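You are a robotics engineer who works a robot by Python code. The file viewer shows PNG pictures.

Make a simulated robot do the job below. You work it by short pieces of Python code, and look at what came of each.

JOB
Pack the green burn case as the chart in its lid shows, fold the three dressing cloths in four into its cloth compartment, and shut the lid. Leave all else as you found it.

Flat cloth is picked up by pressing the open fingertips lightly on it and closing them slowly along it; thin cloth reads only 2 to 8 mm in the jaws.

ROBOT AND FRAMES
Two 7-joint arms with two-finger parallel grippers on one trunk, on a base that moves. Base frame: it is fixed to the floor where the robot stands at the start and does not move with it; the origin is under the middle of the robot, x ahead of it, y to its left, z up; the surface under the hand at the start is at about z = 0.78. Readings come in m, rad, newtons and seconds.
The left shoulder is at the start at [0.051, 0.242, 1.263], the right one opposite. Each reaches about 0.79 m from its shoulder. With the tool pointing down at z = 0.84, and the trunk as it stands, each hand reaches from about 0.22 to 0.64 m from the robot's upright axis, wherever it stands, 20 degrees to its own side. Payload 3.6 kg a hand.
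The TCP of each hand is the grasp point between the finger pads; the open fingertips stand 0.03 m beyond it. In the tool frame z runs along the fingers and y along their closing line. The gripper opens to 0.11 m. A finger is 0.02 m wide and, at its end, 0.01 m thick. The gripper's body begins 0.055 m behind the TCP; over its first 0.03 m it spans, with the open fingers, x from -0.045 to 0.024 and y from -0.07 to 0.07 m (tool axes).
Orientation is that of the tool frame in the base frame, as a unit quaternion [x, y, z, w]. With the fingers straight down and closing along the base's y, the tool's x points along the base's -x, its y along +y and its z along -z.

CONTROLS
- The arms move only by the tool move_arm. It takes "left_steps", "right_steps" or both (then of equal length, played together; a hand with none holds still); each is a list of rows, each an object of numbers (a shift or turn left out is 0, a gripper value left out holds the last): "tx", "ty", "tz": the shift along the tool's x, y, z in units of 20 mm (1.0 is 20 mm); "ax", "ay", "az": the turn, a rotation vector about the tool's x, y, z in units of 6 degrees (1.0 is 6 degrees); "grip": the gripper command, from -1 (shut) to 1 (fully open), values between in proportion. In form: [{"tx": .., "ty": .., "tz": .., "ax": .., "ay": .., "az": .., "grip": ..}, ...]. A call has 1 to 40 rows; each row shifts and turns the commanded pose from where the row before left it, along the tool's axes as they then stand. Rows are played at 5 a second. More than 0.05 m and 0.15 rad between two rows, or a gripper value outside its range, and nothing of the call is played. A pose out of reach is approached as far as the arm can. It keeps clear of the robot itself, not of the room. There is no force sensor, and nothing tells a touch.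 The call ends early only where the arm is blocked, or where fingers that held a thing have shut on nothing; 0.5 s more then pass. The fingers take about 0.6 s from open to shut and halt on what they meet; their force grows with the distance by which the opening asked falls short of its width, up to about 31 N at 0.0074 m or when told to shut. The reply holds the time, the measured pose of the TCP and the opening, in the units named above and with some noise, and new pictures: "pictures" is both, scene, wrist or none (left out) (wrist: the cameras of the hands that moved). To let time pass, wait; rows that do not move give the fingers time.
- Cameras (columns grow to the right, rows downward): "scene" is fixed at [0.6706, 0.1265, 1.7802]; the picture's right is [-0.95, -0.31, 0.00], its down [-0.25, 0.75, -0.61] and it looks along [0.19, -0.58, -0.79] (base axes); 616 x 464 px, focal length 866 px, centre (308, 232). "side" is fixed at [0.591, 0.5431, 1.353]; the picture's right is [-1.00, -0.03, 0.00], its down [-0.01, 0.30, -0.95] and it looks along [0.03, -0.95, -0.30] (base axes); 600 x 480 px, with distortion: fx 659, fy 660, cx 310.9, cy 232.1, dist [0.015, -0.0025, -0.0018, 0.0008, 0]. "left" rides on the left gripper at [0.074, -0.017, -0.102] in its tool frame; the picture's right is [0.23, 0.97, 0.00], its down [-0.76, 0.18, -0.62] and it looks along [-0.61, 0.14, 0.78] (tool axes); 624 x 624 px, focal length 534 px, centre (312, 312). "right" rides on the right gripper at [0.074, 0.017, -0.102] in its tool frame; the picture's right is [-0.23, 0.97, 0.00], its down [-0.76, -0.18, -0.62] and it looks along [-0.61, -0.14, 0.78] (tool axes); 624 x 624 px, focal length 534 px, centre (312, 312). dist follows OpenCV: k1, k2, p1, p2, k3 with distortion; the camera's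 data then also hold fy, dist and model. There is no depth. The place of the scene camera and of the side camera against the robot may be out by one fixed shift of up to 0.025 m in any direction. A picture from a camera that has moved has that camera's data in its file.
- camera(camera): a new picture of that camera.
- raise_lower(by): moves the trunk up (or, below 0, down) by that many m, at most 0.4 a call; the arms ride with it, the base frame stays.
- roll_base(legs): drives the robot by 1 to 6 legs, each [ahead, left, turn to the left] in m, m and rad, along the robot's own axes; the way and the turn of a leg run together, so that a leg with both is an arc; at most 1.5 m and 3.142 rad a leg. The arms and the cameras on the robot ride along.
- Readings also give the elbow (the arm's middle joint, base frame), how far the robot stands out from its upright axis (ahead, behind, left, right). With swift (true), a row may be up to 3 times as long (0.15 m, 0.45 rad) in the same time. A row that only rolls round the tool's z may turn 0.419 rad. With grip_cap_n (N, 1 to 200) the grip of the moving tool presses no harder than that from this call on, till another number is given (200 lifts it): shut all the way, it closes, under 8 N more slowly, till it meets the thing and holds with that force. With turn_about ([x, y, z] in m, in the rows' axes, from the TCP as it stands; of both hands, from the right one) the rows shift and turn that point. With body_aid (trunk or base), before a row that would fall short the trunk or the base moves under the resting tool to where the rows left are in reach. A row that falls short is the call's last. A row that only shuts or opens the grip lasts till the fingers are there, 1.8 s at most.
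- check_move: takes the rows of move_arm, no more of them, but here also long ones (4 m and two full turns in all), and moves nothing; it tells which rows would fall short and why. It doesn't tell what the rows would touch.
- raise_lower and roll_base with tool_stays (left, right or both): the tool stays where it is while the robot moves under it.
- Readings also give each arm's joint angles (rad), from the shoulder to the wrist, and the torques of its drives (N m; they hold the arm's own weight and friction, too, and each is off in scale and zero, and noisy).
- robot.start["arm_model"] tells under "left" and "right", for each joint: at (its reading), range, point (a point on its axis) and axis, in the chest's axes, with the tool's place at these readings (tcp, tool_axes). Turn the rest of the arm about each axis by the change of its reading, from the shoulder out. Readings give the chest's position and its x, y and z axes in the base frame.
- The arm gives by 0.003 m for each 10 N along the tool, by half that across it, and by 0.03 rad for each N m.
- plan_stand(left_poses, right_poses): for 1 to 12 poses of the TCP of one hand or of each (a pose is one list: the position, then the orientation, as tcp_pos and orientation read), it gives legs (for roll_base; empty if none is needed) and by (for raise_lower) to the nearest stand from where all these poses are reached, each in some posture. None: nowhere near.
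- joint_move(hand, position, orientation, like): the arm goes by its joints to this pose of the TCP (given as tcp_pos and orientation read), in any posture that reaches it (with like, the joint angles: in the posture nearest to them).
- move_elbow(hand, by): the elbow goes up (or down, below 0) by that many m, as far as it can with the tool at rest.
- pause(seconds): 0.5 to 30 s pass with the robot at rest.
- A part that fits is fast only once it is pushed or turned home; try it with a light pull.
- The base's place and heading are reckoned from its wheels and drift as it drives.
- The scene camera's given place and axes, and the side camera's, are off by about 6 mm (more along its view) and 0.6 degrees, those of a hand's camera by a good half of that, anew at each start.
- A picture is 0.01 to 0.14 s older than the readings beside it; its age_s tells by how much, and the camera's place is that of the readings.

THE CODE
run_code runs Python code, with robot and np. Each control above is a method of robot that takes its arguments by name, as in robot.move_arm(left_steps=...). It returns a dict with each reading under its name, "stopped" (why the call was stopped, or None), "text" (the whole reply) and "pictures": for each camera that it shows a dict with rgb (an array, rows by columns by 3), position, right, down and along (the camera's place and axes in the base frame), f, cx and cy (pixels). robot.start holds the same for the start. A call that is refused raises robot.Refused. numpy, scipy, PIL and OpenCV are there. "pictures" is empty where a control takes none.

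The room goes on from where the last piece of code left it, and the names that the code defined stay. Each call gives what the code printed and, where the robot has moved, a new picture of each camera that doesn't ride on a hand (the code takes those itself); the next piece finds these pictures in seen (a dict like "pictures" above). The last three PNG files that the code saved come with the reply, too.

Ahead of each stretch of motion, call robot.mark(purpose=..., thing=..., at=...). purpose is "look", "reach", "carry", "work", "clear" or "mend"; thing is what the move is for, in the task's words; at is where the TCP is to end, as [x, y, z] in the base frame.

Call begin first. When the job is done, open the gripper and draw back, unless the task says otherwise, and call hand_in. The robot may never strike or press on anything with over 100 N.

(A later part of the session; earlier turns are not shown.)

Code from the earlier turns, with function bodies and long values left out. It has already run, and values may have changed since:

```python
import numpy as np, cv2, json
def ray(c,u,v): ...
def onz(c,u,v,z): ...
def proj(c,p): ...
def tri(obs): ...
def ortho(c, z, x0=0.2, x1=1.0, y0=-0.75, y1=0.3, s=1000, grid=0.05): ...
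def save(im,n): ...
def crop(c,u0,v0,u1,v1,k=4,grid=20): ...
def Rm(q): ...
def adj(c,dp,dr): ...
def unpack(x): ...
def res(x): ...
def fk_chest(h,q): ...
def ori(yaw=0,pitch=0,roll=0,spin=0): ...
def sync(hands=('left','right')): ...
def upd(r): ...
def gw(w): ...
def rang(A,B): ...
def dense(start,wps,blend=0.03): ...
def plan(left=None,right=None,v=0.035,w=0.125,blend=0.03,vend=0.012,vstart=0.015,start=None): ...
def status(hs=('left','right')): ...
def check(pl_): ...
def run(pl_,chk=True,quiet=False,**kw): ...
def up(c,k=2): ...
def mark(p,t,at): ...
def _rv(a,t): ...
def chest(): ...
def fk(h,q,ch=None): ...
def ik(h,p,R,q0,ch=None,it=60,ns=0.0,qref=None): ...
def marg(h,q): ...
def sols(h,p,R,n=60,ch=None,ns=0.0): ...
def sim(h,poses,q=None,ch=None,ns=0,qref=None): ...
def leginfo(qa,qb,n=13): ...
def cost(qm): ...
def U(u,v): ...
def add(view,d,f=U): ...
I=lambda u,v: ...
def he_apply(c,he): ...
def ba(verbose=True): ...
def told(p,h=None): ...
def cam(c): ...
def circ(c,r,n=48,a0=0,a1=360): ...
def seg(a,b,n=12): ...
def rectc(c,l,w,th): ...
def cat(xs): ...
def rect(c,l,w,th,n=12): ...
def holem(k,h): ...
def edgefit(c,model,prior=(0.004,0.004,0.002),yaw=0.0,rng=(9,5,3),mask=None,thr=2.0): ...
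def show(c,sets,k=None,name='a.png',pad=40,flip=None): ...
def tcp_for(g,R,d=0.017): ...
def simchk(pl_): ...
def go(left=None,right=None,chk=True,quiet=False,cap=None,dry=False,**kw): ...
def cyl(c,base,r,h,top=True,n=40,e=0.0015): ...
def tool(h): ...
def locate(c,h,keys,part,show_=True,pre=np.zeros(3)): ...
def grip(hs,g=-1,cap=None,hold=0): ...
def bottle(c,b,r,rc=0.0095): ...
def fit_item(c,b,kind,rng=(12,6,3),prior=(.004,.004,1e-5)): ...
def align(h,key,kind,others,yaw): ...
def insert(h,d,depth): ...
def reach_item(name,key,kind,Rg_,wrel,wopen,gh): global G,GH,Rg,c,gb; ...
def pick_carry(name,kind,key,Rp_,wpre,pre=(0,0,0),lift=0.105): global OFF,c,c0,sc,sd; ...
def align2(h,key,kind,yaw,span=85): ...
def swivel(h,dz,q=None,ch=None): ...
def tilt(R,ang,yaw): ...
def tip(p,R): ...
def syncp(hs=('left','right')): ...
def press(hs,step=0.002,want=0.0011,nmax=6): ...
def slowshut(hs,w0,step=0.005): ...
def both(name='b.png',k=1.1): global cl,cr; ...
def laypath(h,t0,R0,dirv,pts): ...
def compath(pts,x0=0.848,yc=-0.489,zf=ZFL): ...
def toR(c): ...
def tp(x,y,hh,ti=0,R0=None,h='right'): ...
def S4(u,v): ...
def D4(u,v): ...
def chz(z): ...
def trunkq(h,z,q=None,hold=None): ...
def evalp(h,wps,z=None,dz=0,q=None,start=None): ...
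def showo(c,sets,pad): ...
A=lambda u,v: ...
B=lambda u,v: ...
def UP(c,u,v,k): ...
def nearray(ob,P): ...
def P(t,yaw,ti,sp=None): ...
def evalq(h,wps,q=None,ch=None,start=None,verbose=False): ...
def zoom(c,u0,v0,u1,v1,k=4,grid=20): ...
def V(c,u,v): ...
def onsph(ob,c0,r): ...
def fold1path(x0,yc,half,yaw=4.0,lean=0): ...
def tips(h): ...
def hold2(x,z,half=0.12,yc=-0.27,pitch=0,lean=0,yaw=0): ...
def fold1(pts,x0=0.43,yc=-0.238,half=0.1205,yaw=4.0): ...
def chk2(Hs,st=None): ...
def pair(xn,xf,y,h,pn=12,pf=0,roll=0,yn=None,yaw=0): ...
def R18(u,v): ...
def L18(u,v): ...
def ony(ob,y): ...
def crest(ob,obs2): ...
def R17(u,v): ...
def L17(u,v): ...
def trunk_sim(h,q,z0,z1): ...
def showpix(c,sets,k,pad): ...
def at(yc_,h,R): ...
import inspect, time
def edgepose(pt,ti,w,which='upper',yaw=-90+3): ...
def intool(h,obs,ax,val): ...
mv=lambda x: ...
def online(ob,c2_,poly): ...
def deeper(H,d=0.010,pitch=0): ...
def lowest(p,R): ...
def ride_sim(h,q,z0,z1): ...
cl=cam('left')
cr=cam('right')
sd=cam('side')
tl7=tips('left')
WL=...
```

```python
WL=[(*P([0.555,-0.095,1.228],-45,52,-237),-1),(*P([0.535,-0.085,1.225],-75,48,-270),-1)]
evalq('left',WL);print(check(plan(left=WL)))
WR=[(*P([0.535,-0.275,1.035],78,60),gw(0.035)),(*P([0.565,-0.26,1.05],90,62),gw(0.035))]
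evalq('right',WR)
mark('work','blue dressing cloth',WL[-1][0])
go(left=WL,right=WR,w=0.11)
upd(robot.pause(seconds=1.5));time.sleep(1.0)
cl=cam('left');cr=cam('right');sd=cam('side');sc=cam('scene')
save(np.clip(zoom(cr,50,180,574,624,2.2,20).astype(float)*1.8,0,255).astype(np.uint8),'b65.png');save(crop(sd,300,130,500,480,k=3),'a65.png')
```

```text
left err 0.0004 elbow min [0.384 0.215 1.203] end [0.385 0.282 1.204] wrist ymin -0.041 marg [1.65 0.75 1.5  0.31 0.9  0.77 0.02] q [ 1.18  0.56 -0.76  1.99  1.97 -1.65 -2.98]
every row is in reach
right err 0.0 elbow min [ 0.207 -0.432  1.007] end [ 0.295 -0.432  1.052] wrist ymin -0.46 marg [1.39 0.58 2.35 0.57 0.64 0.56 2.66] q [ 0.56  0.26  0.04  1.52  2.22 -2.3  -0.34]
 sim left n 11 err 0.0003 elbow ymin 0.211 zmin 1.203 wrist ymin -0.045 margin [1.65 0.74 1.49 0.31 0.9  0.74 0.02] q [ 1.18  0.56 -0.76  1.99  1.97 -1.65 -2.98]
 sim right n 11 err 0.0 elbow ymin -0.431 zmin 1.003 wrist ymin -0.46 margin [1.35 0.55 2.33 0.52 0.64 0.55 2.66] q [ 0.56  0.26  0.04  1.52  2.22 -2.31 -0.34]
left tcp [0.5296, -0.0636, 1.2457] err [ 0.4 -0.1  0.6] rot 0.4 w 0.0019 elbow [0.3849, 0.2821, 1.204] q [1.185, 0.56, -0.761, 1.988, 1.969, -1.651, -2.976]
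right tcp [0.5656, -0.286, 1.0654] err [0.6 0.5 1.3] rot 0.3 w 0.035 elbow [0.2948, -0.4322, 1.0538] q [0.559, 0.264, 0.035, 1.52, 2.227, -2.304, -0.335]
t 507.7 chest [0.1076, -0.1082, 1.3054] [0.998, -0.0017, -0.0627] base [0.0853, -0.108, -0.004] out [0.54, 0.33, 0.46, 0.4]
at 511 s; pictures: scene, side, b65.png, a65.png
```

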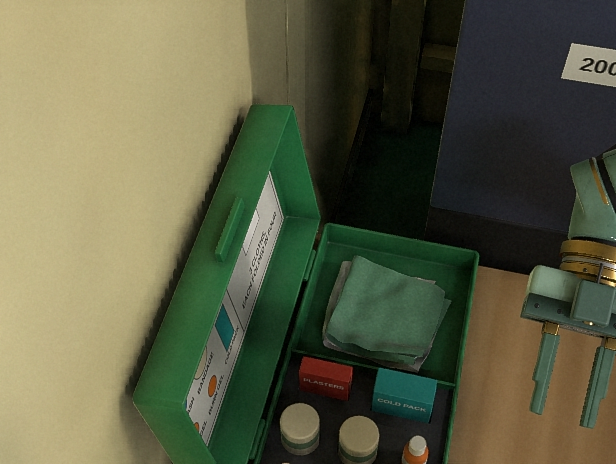

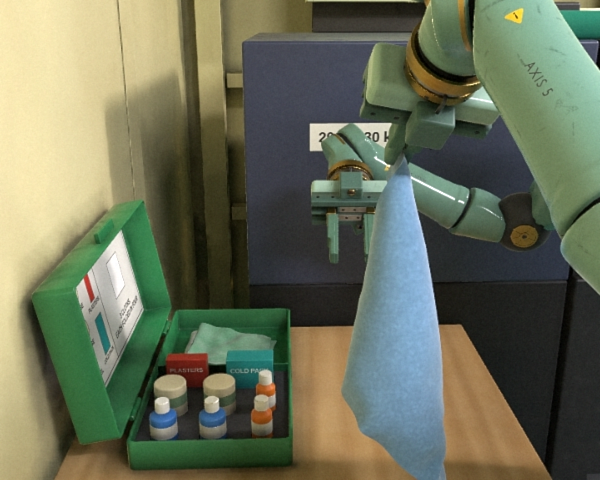

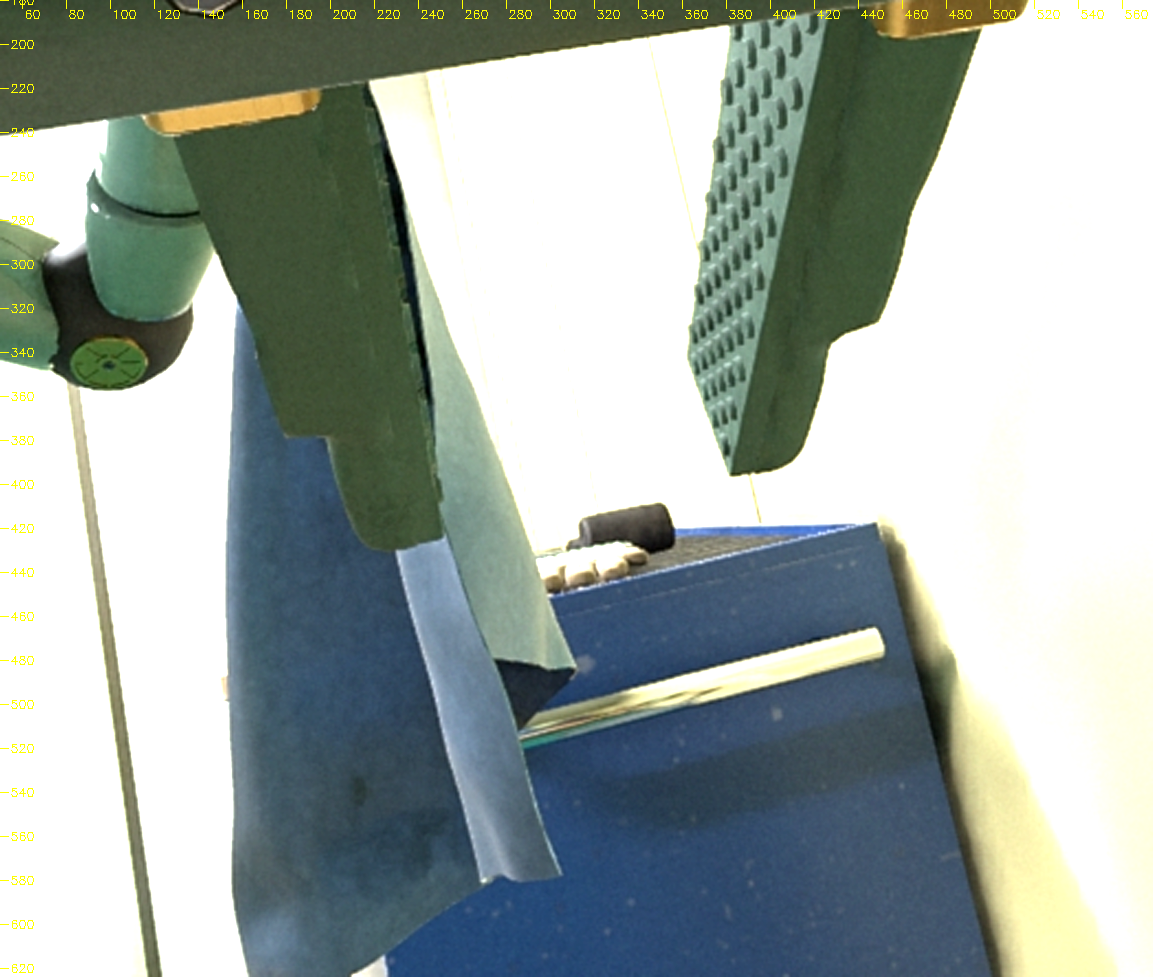

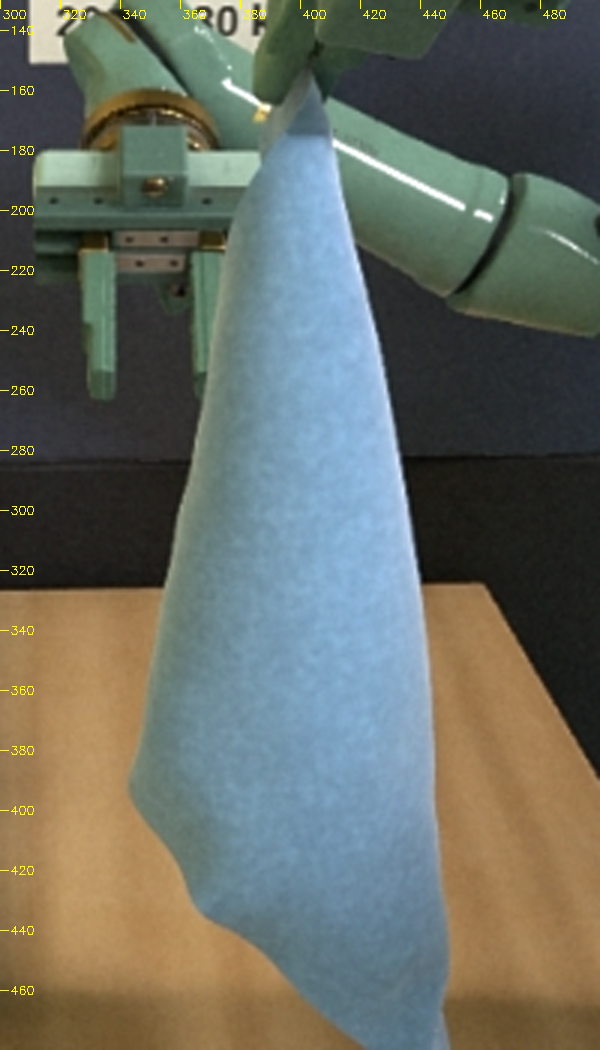

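```python
import inspect
status()
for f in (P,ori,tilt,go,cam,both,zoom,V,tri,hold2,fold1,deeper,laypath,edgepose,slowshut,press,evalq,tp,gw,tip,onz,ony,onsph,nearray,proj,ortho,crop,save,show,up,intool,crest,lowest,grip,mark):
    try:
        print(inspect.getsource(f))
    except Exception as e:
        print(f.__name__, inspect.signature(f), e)
```

```text
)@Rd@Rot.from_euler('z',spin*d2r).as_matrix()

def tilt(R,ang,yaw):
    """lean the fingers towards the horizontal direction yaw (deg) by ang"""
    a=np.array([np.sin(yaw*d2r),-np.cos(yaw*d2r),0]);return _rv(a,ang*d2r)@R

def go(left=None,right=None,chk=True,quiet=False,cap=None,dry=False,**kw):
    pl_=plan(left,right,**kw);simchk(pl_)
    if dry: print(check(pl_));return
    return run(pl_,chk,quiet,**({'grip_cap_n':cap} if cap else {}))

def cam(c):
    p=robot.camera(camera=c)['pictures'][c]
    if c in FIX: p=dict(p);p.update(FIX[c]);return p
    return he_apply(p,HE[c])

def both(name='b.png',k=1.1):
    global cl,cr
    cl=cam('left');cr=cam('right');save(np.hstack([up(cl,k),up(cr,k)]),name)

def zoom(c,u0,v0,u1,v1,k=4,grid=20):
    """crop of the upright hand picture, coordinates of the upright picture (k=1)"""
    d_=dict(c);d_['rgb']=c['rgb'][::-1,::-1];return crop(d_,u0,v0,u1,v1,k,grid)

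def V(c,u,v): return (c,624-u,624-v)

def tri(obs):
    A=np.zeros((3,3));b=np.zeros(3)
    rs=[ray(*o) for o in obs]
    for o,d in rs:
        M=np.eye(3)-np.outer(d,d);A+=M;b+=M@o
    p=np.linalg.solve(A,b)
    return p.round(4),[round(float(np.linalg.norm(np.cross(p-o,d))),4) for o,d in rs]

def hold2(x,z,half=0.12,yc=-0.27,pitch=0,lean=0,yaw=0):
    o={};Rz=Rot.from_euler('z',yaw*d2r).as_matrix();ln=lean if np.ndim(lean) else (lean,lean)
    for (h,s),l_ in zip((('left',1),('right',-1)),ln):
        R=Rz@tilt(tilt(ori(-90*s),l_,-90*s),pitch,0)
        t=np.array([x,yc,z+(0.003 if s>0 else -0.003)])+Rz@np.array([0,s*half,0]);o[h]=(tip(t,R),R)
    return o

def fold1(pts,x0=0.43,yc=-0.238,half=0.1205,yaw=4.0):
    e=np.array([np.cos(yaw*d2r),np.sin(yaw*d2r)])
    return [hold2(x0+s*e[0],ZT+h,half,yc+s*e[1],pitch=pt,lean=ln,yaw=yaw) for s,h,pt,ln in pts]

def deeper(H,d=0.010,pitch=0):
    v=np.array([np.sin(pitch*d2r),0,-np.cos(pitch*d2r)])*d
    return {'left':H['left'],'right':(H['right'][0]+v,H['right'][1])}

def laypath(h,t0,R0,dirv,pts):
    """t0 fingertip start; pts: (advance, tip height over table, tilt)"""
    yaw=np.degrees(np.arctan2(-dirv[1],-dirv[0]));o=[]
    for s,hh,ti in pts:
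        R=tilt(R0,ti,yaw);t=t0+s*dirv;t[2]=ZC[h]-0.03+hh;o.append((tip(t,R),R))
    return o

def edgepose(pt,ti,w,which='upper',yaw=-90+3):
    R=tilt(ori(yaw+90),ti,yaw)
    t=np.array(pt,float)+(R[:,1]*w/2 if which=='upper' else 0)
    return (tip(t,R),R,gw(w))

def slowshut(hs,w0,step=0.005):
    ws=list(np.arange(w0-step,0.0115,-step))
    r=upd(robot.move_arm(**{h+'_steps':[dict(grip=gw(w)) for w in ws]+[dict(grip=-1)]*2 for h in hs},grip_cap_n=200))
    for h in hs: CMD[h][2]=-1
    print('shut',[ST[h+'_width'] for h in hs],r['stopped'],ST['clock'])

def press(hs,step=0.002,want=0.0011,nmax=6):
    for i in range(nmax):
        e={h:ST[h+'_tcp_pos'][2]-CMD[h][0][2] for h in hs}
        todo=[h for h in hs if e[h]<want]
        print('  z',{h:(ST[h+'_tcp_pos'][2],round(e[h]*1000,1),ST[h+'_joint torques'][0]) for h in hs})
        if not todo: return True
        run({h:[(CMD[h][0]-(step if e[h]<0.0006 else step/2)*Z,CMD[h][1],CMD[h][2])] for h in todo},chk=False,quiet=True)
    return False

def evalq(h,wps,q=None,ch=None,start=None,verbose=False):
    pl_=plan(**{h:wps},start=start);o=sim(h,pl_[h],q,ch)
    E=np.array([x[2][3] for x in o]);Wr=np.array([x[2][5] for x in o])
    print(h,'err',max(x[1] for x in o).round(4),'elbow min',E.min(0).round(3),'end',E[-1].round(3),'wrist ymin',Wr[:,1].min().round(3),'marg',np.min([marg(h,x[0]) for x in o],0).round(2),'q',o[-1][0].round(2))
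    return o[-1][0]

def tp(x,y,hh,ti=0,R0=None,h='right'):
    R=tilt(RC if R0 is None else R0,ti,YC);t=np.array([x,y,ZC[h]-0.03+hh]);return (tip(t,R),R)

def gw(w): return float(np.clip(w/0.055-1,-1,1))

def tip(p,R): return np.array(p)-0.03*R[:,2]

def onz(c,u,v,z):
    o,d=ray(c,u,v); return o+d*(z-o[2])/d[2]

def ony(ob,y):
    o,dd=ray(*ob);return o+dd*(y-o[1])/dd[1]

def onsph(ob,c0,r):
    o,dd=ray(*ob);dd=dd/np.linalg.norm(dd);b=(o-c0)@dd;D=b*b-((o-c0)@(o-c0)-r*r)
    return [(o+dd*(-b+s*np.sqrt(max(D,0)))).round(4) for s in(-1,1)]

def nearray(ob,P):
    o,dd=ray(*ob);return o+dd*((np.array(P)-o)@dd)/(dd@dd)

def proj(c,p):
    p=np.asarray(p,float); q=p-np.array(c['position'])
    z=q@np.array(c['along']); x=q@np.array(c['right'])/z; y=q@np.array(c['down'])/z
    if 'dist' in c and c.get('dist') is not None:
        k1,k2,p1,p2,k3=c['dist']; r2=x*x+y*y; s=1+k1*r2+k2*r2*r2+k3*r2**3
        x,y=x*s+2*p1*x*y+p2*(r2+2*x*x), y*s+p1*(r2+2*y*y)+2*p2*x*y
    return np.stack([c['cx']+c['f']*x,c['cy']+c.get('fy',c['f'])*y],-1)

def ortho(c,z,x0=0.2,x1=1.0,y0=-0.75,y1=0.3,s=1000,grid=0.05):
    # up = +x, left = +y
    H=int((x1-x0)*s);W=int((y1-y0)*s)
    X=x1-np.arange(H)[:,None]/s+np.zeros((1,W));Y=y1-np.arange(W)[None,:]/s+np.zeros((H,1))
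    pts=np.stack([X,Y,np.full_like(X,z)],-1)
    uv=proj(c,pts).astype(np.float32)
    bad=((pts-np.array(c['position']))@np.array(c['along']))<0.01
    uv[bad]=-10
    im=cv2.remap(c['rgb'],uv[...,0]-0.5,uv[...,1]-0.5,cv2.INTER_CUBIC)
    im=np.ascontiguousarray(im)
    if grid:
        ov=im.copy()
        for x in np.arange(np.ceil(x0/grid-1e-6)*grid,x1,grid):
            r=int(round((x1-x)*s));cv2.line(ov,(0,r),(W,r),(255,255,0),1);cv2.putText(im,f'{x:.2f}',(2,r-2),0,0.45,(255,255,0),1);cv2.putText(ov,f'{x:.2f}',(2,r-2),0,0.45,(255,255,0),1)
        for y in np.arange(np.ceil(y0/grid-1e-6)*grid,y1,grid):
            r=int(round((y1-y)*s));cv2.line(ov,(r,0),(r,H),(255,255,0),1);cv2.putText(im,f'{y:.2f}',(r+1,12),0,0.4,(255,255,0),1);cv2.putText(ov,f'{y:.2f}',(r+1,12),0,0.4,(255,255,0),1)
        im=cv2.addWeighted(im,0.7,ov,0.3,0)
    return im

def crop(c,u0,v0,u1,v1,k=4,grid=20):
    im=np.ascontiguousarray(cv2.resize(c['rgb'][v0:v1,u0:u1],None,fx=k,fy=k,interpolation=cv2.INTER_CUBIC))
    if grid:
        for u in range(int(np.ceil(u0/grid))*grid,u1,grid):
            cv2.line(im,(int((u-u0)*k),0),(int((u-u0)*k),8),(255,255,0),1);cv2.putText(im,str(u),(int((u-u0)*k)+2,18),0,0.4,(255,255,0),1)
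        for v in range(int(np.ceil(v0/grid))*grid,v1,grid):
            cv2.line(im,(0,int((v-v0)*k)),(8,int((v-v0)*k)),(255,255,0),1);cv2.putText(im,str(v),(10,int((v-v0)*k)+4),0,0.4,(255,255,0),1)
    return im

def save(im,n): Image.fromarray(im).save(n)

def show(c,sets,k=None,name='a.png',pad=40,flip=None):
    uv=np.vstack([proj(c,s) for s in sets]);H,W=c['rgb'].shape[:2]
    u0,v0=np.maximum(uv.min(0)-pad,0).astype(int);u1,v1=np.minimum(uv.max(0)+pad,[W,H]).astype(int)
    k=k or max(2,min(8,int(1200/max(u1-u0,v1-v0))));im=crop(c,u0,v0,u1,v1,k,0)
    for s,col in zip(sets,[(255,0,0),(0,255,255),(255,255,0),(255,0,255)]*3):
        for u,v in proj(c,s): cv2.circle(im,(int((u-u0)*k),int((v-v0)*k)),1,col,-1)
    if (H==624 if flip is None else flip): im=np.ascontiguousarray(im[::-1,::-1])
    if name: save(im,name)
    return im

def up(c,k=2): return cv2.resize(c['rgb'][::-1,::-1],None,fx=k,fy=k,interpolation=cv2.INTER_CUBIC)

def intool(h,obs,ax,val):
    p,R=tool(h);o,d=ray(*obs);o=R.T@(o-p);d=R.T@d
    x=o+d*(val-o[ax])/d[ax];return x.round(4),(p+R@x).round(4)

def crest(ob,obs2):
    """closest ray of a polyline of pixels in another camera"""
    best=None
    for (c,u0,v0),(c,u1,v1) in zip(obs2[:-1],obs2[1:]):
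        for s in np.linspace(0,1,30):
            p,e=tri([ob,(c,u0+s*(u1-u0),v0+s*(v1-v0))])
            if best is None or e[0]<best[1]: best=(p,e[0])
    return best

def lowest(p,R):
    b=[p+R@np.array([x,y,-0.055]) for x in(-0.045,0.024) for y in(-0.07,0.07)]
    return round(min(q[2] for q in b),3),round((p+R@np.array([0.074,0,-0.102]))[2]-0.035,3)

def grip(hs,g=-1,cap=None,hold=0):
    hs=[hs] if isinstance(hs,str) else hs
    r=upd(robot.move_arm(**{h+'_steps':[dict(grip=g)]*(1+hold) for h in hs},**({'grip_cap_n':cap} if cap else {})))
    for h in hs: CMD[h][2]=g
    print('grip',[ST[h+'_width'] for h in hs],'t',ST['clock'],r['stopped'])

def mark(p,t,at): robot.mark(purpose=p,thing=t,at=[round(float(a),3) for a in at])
at 511 s; pictures: none, as the robot has not moved
```

```python
status()
both('k1.png',1.3)
cs=cam('scene');cd=cam('side')
save(crop(cd,240,150,440,470,3),'k2.png')
save(crop(cs,150,80,616,464,2),'k3.png')
```

```text
left tcp [0.5295, -0.0637, 1.2457] err [ 0.3 -0.2  0.6] rot 0.5 w 0.0019 elbow [0.3849, 0.2821, 1.204] q [1.185, 0.56, -0.761, 1.99, 1.967, -1.651, -2.974]
right tcp [0.5654, -0.286, 1.0653] err [0.4 0.5 1.2] rot 0.2 w 0.035 elbow [0.2951, -0.432, 1.053] q [0.559, 0.264, 0.035, 1.522, 2.225, -2.302, -0.335]
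t 509.3 chest [0.1076, -0.1082, 1.3054] [0.998, -0.0018, -0.0627] base [0.0853, -0.108, -0.004] out [0.54, 0.33, 0.46, 0.4]
at 512 s; pictures: k1.png, k2.png, k3.png
```

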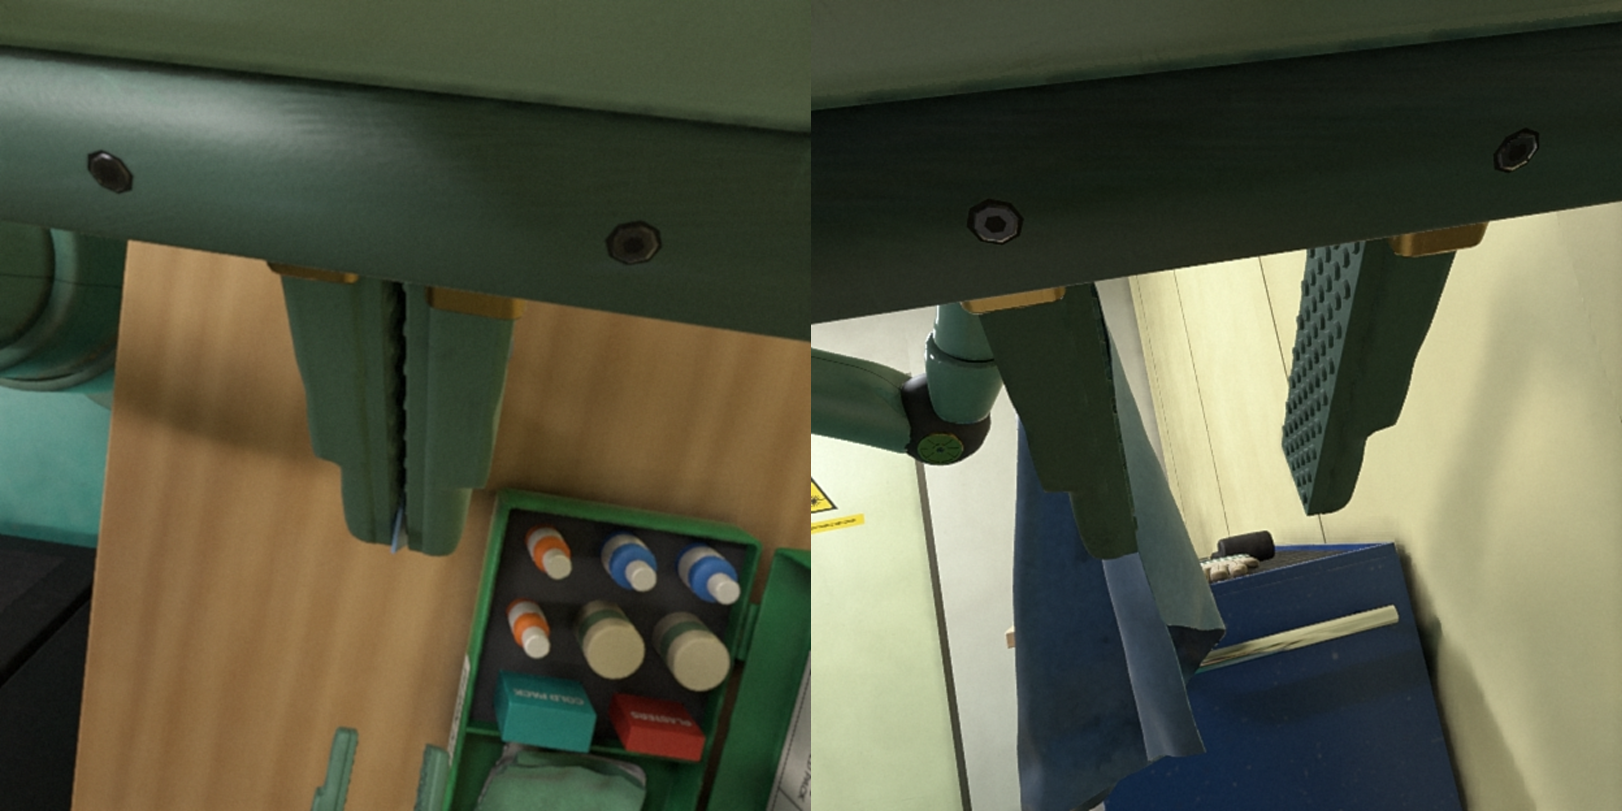

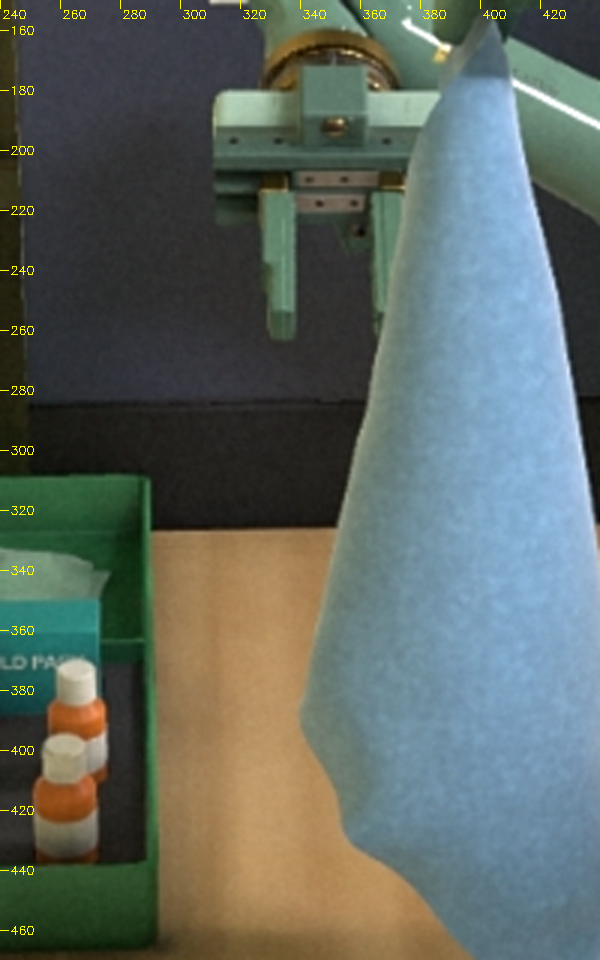

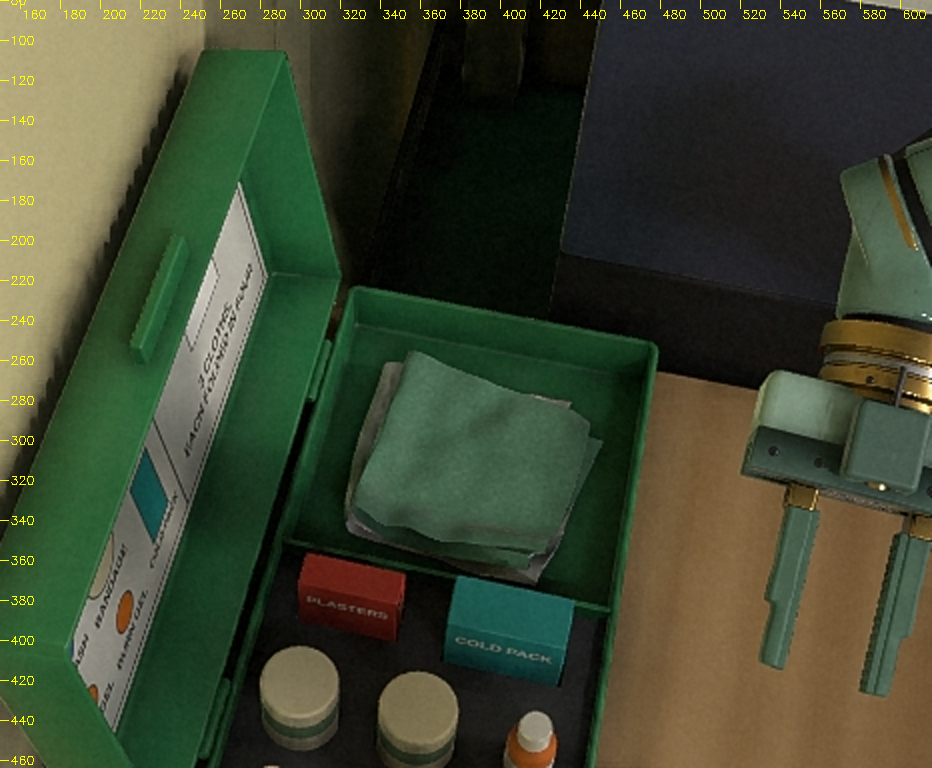

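```python
z_=zoom(cr,140,200,360,624,3.2)
z_=np.clip((z_/255.)**0.6*255,0,255).astype(np.uint8)
save(z_,'k4.png')
save(crop(cd,300,120,520,480,3),'k5.png')
print(cr['position'],cr['along'])
```

```text
[ 0.549  -0.4103  1.0437] [0.1443 0.975  0.1687]
at 512 s; pictures: k4.png, k5.png
```

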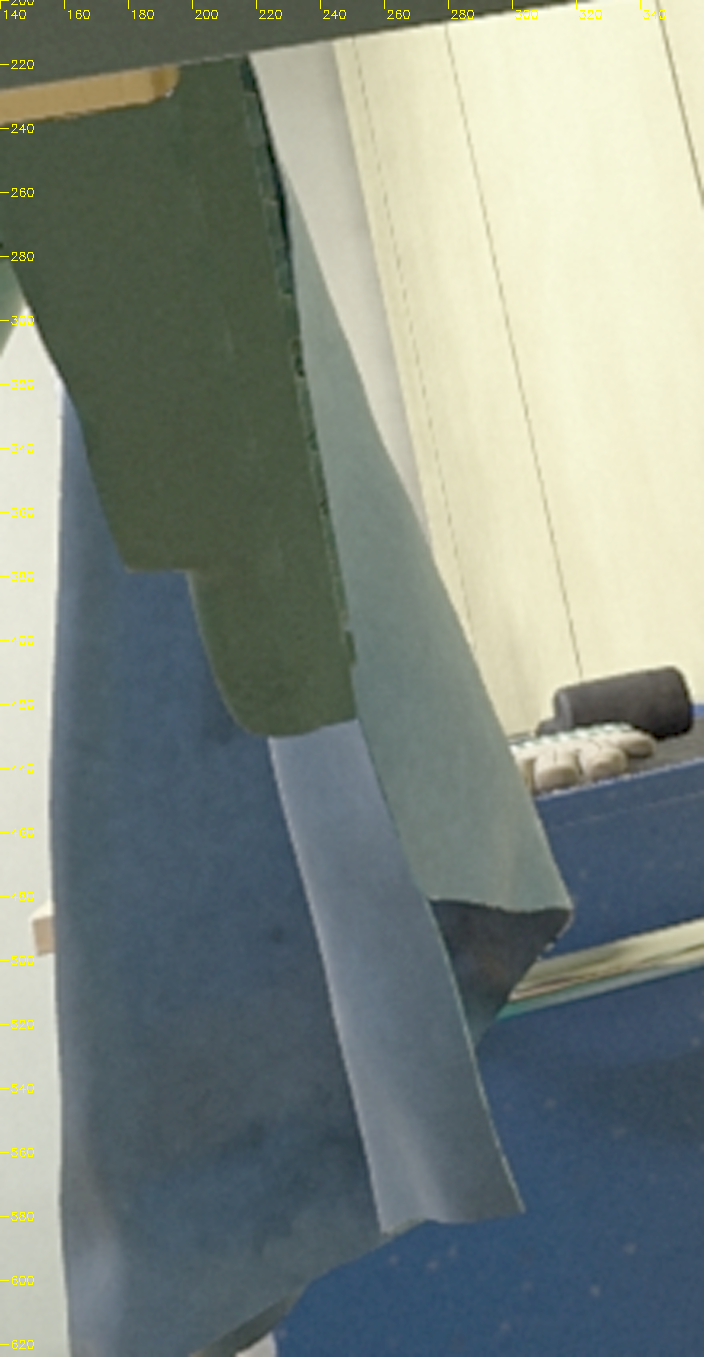

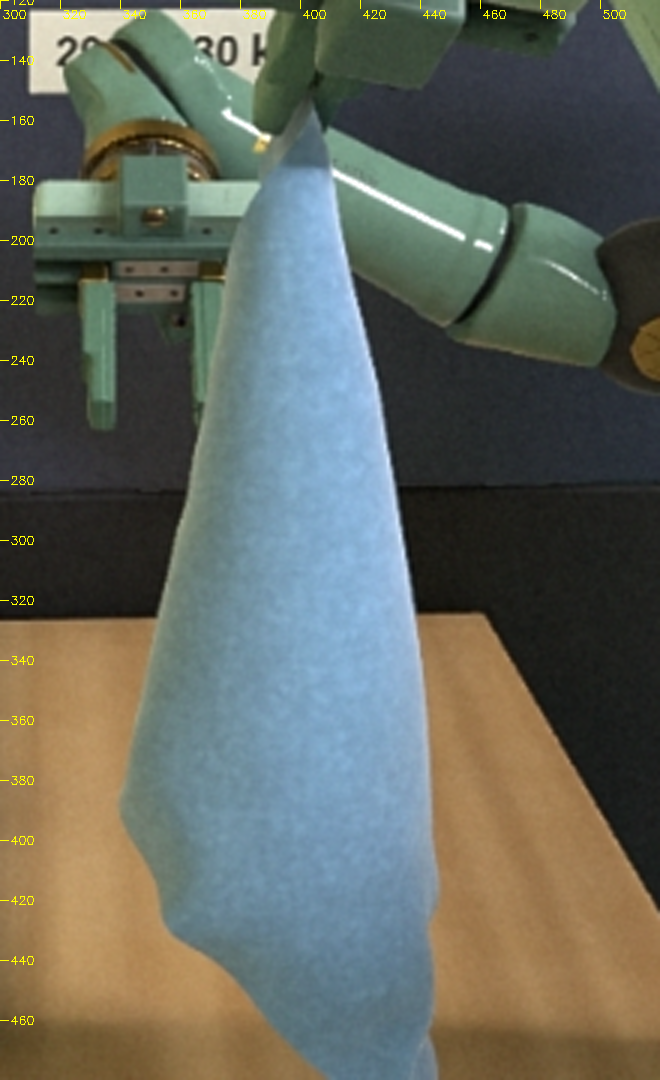

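```python
am=robot.start['arm_model']
for h in('left','right'):
    j=am[h]['joints'] if 'joints' in am[h] else am[h]
    try: print(h,[x['range'] for x in j])
    except Exception as e: print(am[h])
for tgt,yw,ti in(([0.62,-0.02,1.28],0,100),([0.62,-0.02,1.28],20,100),([0.60,0.05,1.28],20,105),([0.60,0.08,1.28],40,105),([0.66,-0.05,1.30],0,105),([0.66,-0.05,1.30],-20,105)):
    print(tgt,yw,ti)
    mid=(np.array(tgt)+np.array([0.535,-0.085,1.225]))/2
    evalq('left',[P(mid,(-75+yw)/2,(48+ti)/2,(-270+yw-180)/2),P(tgt,yw,ti,yw-180)])
```

```text
{'at': [2.08776, 0.27576, -1.76715, 1.73224, 2.4932, -1.72386, 1.92265], 'range': [[-1.15192, 2.96706], [-0.40143, 2.56563], [-2.56563, 2.56563], [0.03491, 2.51327], [-2.86234, 2.86234], [-2.86234, 2.86234], [-3.00197, 3.00197]], 'point': [[0.0193, 0.1737, 0.0002], [0.0193, 0.2418, 0.0002], [0.0976, 0.2673, 0.0448], [0.2898, 0.2992, 0.1476], [0.3329, 0.2128, 0.1507], [0.3701, 0.0218, 0.1285], [0.3752, 0.0215, 0.0737]], 'axis': [[0.0, -1.0, 0.0001], [-0.4947, 0.0, 0.869], [-0.8362, -0.2723, -0.476], [0.439, 0.1877, -0.8786], [-0.1899, 0.9752, 0.1135], [-0.8573, 0.297, 0.4206], [-0.0932, 0.0052, 0.9956]], 'slides': [False, False, False, False, False, False, False], 'tcp': [0.3878, 0.0208, -0.0607], 'tool_axes': [[-0.9956, -0.005, -0.0931], [-0.0045, 1.0, -0.0057], [0.0932, -0.0052, -0.9956]]}
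{'at': [1.28334, -0.40387, 1.076, 1.9326, 0.67352, 2.6611, 0.62448], 'range': [[-1.15192, 2.96706], [-0.40143, 2.56563], [-2.56563, 2.56563], [0.03491, 2.51327], [-2.86234, 2.86234], [-2.86234, 2.86234], [-3.00197, 3.00197]], 'point': [[0.0193, -0.1736, 0.0002], [0.0193, -0.2416, 0.0002], [0.1019, -0.2049, -0.0241], [0.3081, -0.1426, -0.0705], [0.3484, -0.2229, -0.0346], [0.3726, -0.3983, 0.0489], [0.377, -0.3983, -0.0059]], 'axis': [[0.0, -1.0, 0.0001], [-0.2829, -0.0001, -0.9591], [0.882, 0.3929, -0.2602], [-0.07, -0.4367, -0.8969], [0.1237, -0.8959, 0.4266], [0.5491, -0.7, -0.4567], [0.0813, -0.0005, -0.9967]], 'slides': [False, False, False, False, False, False, False], 'tcp': [0.388, -0.3984, -0.1404], 'tool_axes': [[-0.9967, -0.0055, -0.0813], [-0.0054, 1.0, -0.0009], [0.0813, -0.0005, -0.9967]]}
[0.62, -0.02, 1.28] 0 100
left err 0.0 elbow min [0.301 0.167 1.046] end [0.301 0.167 1.046] wrist ymin -0.02 marg [1.74 0.57 1.84 0.15 1.01 1.28 0.08] q [ 0.58  0.17 -0.72  2.21 -0.29 -1.38 -2.01]
[0.62, -0.02, 1.28] 20 100
left err 0.0 elbow min [0.346 0.14  1.084] end [0.351 0.14  1.085] wrist ymin -0.094 marg [1.83 0.5  1.59 0.13 1.02 0.91 0.1 ] q [ 0.8   0.1  -0.97  2.   -0.33 -1.95 -1.59]
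[0.6, 0.05, 1.28] 20 105
left err 0.0 elbow min [0.3   0.189 1.051] end [0.303 0.189 1.051] wrist ymin -0.023 marg [1.75 0.65 1.75 0.04 1.02 1.18 0.09] q [ 0.6   0.25 -0.81  2.2  -0.51 -1.68 -1.76]
[0.6, 0.08, 1.28] 40 105
left err 0.0 elbow min [0.33  0.179 1.082] end [0.344 0.179 1.083] wrist ymin -0.057 marg [1.83 0.62 1.63 0.03 1.02 0.68 0.1 ] q [ 0.78  0.22 -0.93  2.01 -0.41 -2.18 -1.48]
[0.66, -0.05, 1.3] 0 105
left err 0.0 elbow min [0.315 0.124 1.054] end [0.315 0.124 1.054] wrist ymin -0.05 marg [1.78 0.43 1.84 0.25 1.02 1.28 0.07] q [ 0.63  0.03 -0.67  2.   -0.47 -1.15 -2.06]
[0.66, -0.05, 1.3] -20 105
left err 0.0 elbow min [0.289 0.129 1.036] end [0.289 0.129 1.036] wrist ymin 0.023 marg [1.67 0.43 1.85 0.32 1.01 1.29 0.05] q [ 0.52  0.02 -0.4   2.07  0.11 -0.77 -2.69]
at 512 s; pictures: none, as the robot has not moved
```

```python
def Pr(t,yaw,ti,sp=None,roll=0):
    p,R=P(t,yaw,ti,sp);R=tilt(R,roll,yaw+90);return (tip(t,R),R)
WL=[Pr([0.60,-0.055,1.255],-38,68,-226,4),Pr([0.67,-0.025,1.285],0,88,-182,8),Pr([0.72,0.0,1.30],36,105,-144,12)]
WR=[P([0.555,-0.245,1.055],72,66)+(gw(0.04),),P([0.55,-0.195,1.06],50,71)+(gw(0.04),),P([0.56,-0.115,1.07],28,76)+(gw(0.04),)]
qL=evalq('left',WL);qR=evalq('right',WR)
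go(left=WL,right=WR,dry=True)
print(WL[-1][1].round(2))
```

```text
left err 0.0 elbow min [0.362 0.111 1.115] end [0.394 0.111 1.141] wrist ymin -0.115 marg [1.82 0.41 1.64 0.28 1.02 1.01 0.09] q [ 1.03  0.   -0.93  1.46 -0.43 -1.85 -1.64]
right err 0.0002 elbow min [ 0.102 -0.417  1.003] end [ 0.102 -0.227  1.017] wrist ymin -0.45 marg [1.03 0.02 2.3  0.31 0.75 0.64 2.54] q [-0.12 -0.38 -0.27  2.17  0.46 -1.   -0.33]
 sim left n 18 err 0.0 elbow ymin 0.111 zmin 1.115 wrist ymin -0.115 margin [1.82 0.41 1.64 0.28 1.02 1.01 0.09] q [ 1.03  0.   -0.93  1.46 -0.43 -1.85 -1.64]
 sim right n 18 err 0.0002 elbow ymin -0.426 zmin 1.003 wrist ymin -0.453 margin [1.03 0.02 2.3  0.31 0.69 0.59 2.54] q [-0.12 -0.38 -0.27  2.17  0.46 -1.   -0.33]
every row is in reach
[[-0.09  0.57  0.81]
 [-0.31 -0.79  0.52]
 [ 0.94 -0.21  0.25]]
at 512 s; pictures: scene, side
```

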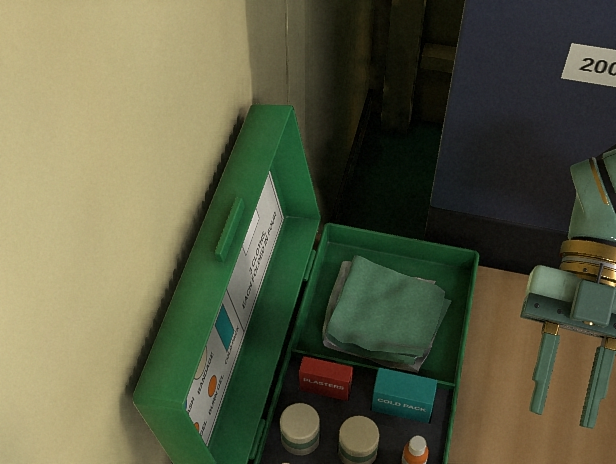

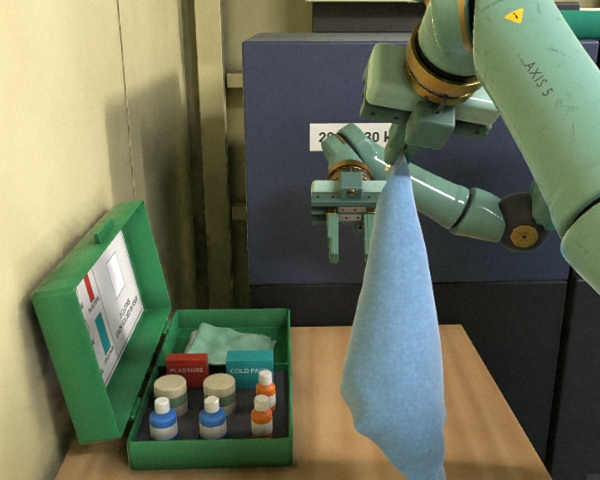

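```python
WR=[P([0.558,-0.245,1.055],76,66)+(gw(0.04),),P([0.558,-0.20,1.06],56,71)+(gw(0.04),),P([0.565,-0.135,1.07],36,76)+(gw(0.04),)]
mark('reach','blue dressing cloth, second corner',WR[-1][0])
go(left=WL,right=WR,v=0.025,w=0.10)
upd(robot.pause(seconds=1.0))
cr=cam('right');cd=cam('side')
save(np.hstack([up(cr,1.5),cv2.resize(cd['rgb'],(1170,936),interpolation=cv2.INTER_CUBIC)]),'k6.png')
```

```text
sim left n 22 err 0.0 elbow ymin 0.111 zmin 1.115 wrist ymin -0.115 margin [1.82 0.41 1.64 0.28 0.99 1.01 0.08] q [ 1.03  0.   -0.93  1.46 -0.43 -1.85 -1.64]
 sim right n 22 err 0.0002 elbow ymin -0.428 zmin 1.005 wrist ymin -0.453 margin [1.11 0.02 2.32 0.35 0.67 0.58 2.51] q [-0.04 -0.38 -0.09  2.16  0.81 -1.23 -0.47]
left tcp [0.6945, -0.0157, 1.2925] err [-1.1  0.   0.1] rot 0.3 w 0.0019 elbow [0.3929, 0.1121, 1.141] q [1.025, 0.009, -0.93, 1.468, -0.428, -1.854, -1.644]
right tcp [0.5419, -0.1509, 1.0782] err [0.4 1.2 0.9] rot 0.1 w 0.041 elbow [0.144, -0.3271, 0.993] q [0.028, -0.045, -0.298, 2.164, 0.679, -1.04, -0.119]
t 518.0 chest [0.1073, -0.108, 1.3056] [0.9981, -0.0018, -0.0623] base [0.0853, -0.108, -0.004] out [0.64, 0.33, 0.31, 0.3]
at 520 s; pictures: scene, side
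```

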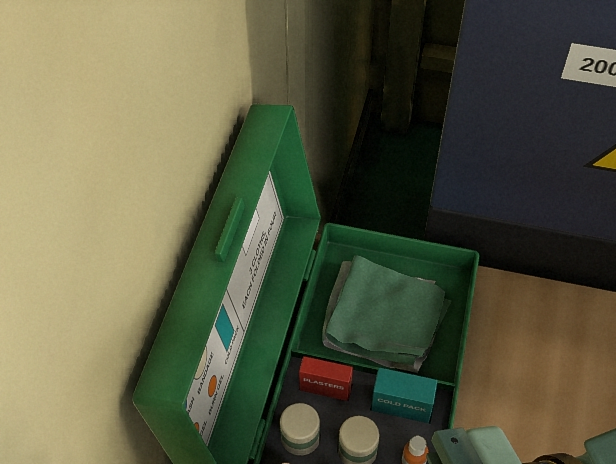

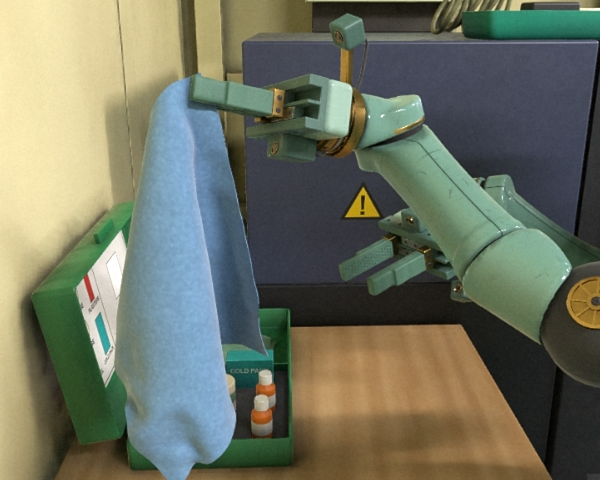

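```python
cr=cam('right');cd=cam('side')
save(up(cr,1.8),'k7.png')
save(crop(cd,190,240,310,400,6,10),'k8.png')
```

```text
at 523 s; pictures: k7.png, k8.png
```

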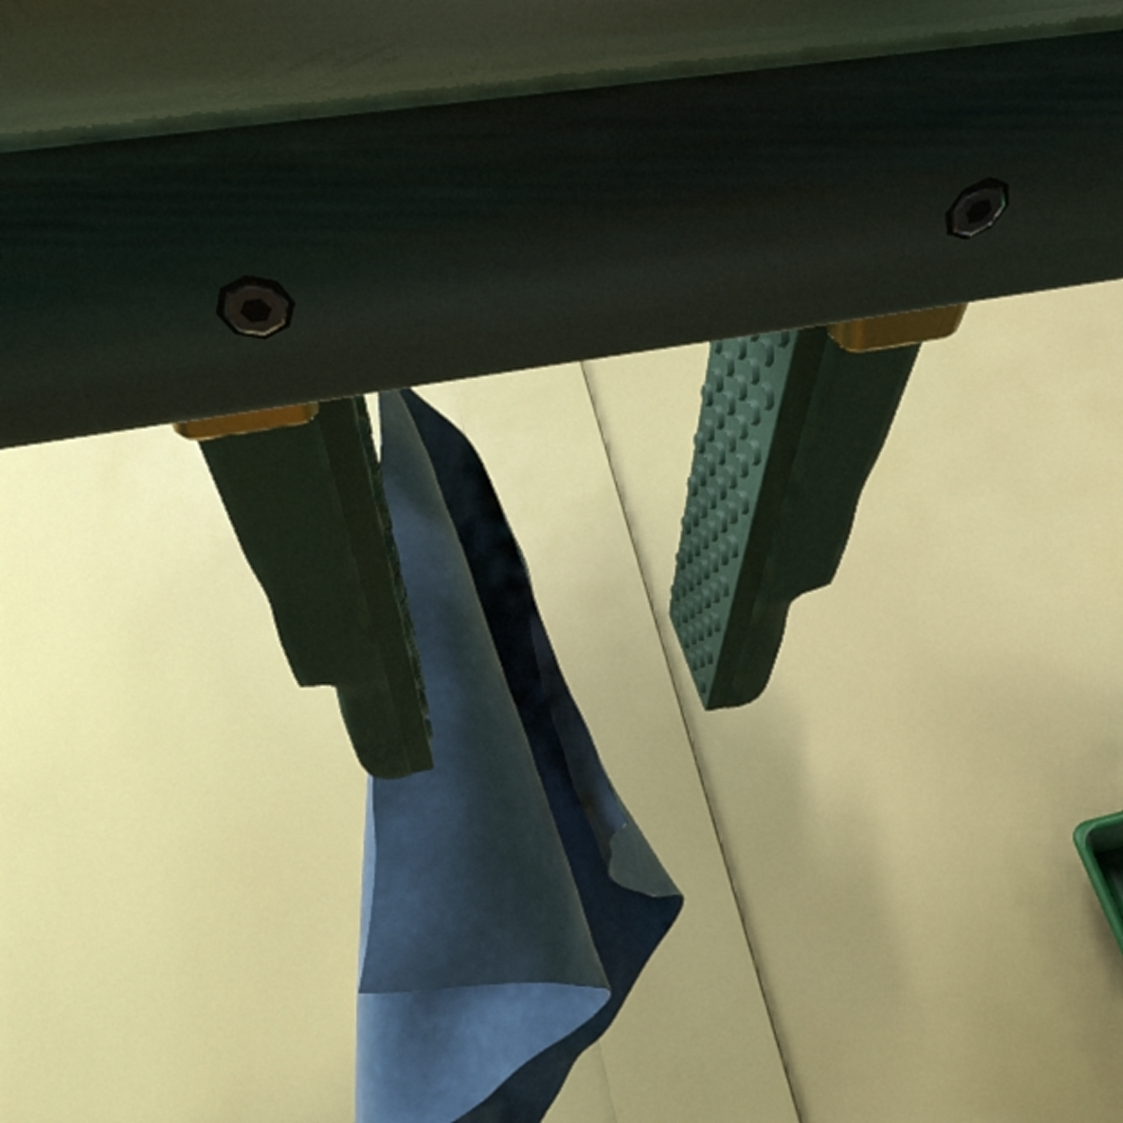

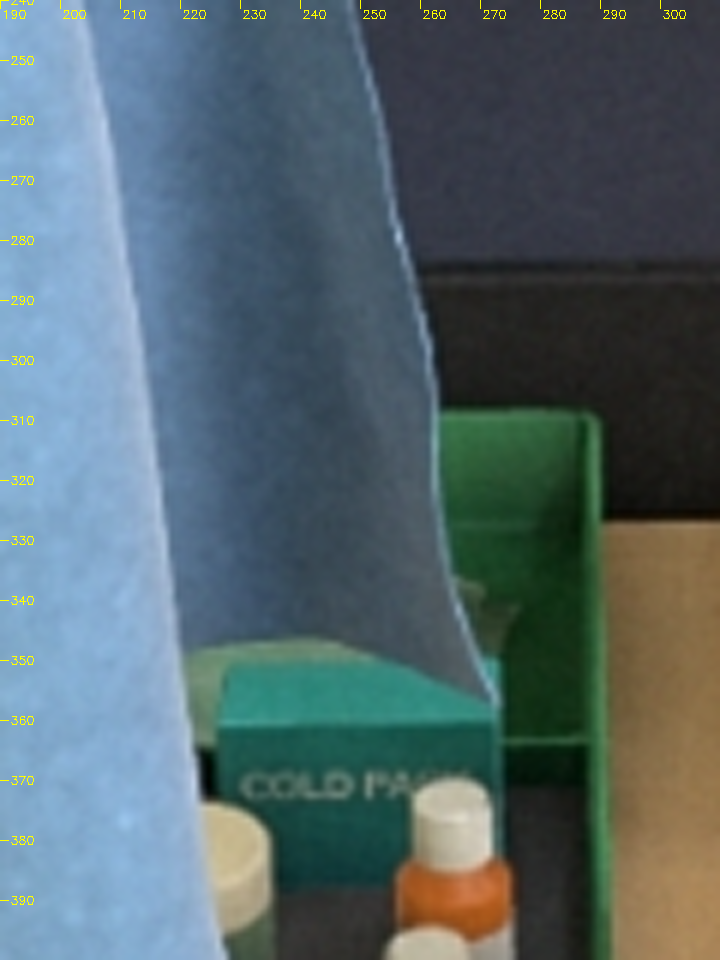

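```python
z_=zoom(cr,270,330,400,540,6,10)
z_=np.clip((z_/255.)**0.6*255,0,255).astype(np.uint8)
# epipolar line of the side-camera corner
o,d=ray(cd,273,358.5)
for y in np.arange(-0.14,0.0,0.01):
    p_=o+d*(y-o[1])/d[1];u,v=624-proj(cr,p_)
    cv2.circle(z_,(int((u-270)*6),int((v-330)*6)),3,(255,0,0),-1);cv2.putText(z_,f'{y:.2f}',(int((u-270)*6),int((v-330)*6)-6),0,0.4,(255,0,0),1)
save(z_,'k9.png')
for uv in((339,484),(380,500),(347,458)):
    print(uv,tri([V(cr,*uv),(cd,273,358.5)]))
```

```text
(339, 484) (array([ 0.6603, -0.0718,  1.0325]), [0.0228, 0.0228])
(380, 500) (array([ 0.662 , -0.0894,  1.0219]), [0.0219, 0.0219])
(347, 458) (array([ 0.6599, -0.0765,  1.0369]), [0.0288, 0.0288])
at 523 s; pictures: k9.png
```

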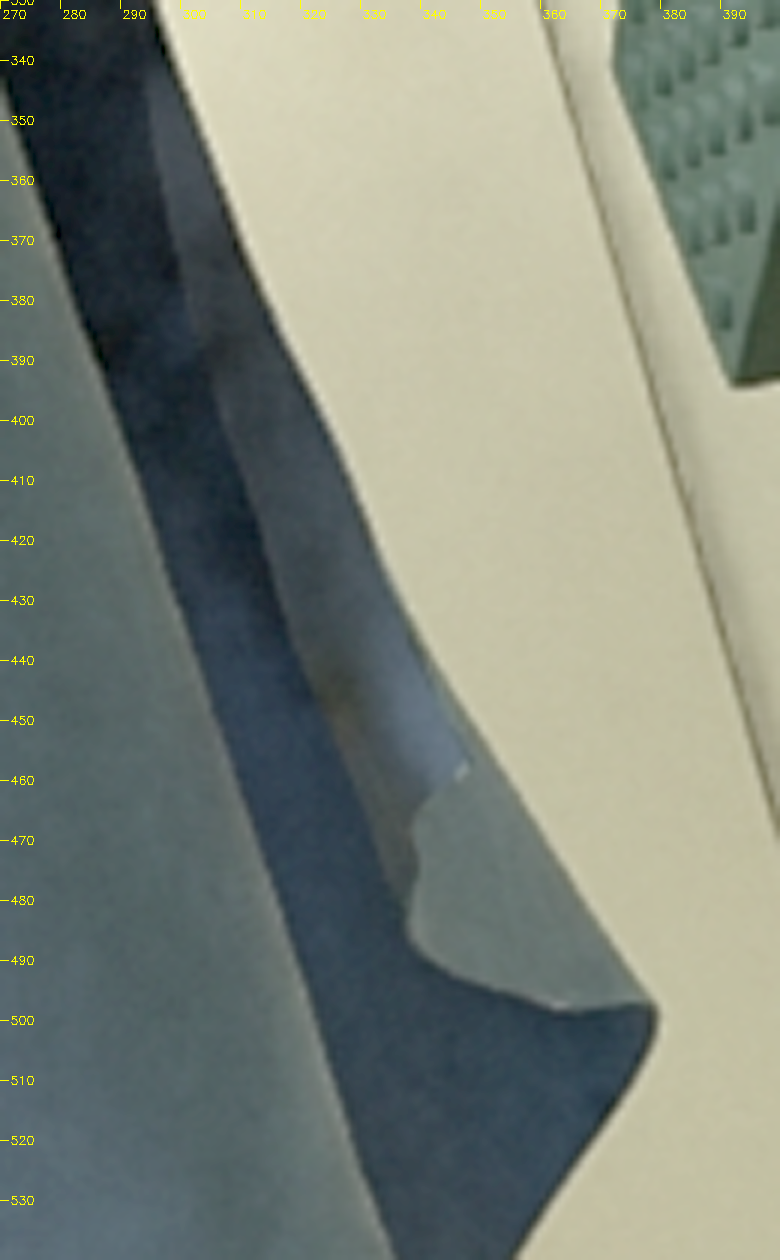

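```python
for uv in((200,551),(338,552),(270,548)):
    print(uv,tri([V(cr,*uv),(cd,273,358.5)]))
print(tri([V(cr,338,552),(cd,240,346)]),tri([V(cr,338,552),(cd,220,348)]))
im=up(cr,1.8);im=np.ascontiguousarray(np.clip((im/255.)**0.7*255,0,255).astype(np.uint8))
for y in np.arange(-0.14,0.08,0.02):
    p_=o+d*(y-o[1])/d[1];u,v=(624-proj(cr,p_))*1.8
    cv2.circle(im,(int(u),int(v)),3,(255,0,0),-1);cv2.putText(im,f'{y:.2f}',(int(u),int(v)-6),0,0.4,(255,0,0),1)
g_=tips('left');u,v=(624-proj(cr,g_))*1.8;cv2.circle(im,(int(u),int(v)),5,(255,255,0),-1);print(g_,u,v)
save(im,'k10.png');save(crop(cd,100,60,320,480,3),'k11.png')
```

```text
(200, 551) (array([ 0.6512, -0.0059,  1.0412]), [0.0014, 0.0014])
(338, 552) (array([ 0.6597, -0.0708,  1.0172]), [0.0089, 0.0089])
(270, 548) (array([ 0.6561, -0.0401,  1.0293]), [0.0048, 0.0048])
(array([ 0.6909, -0.0589,  1.026 ]), [0.0017, 0.0017]) (array([ 0.71  , -0.0486,  1.0271]), [0.0031, 0.0031])
[0.7194 0.0005 1.2999] 378.2715461645189 346.39436938896915
at 523 s; pictures: k10.png, k11.png
```

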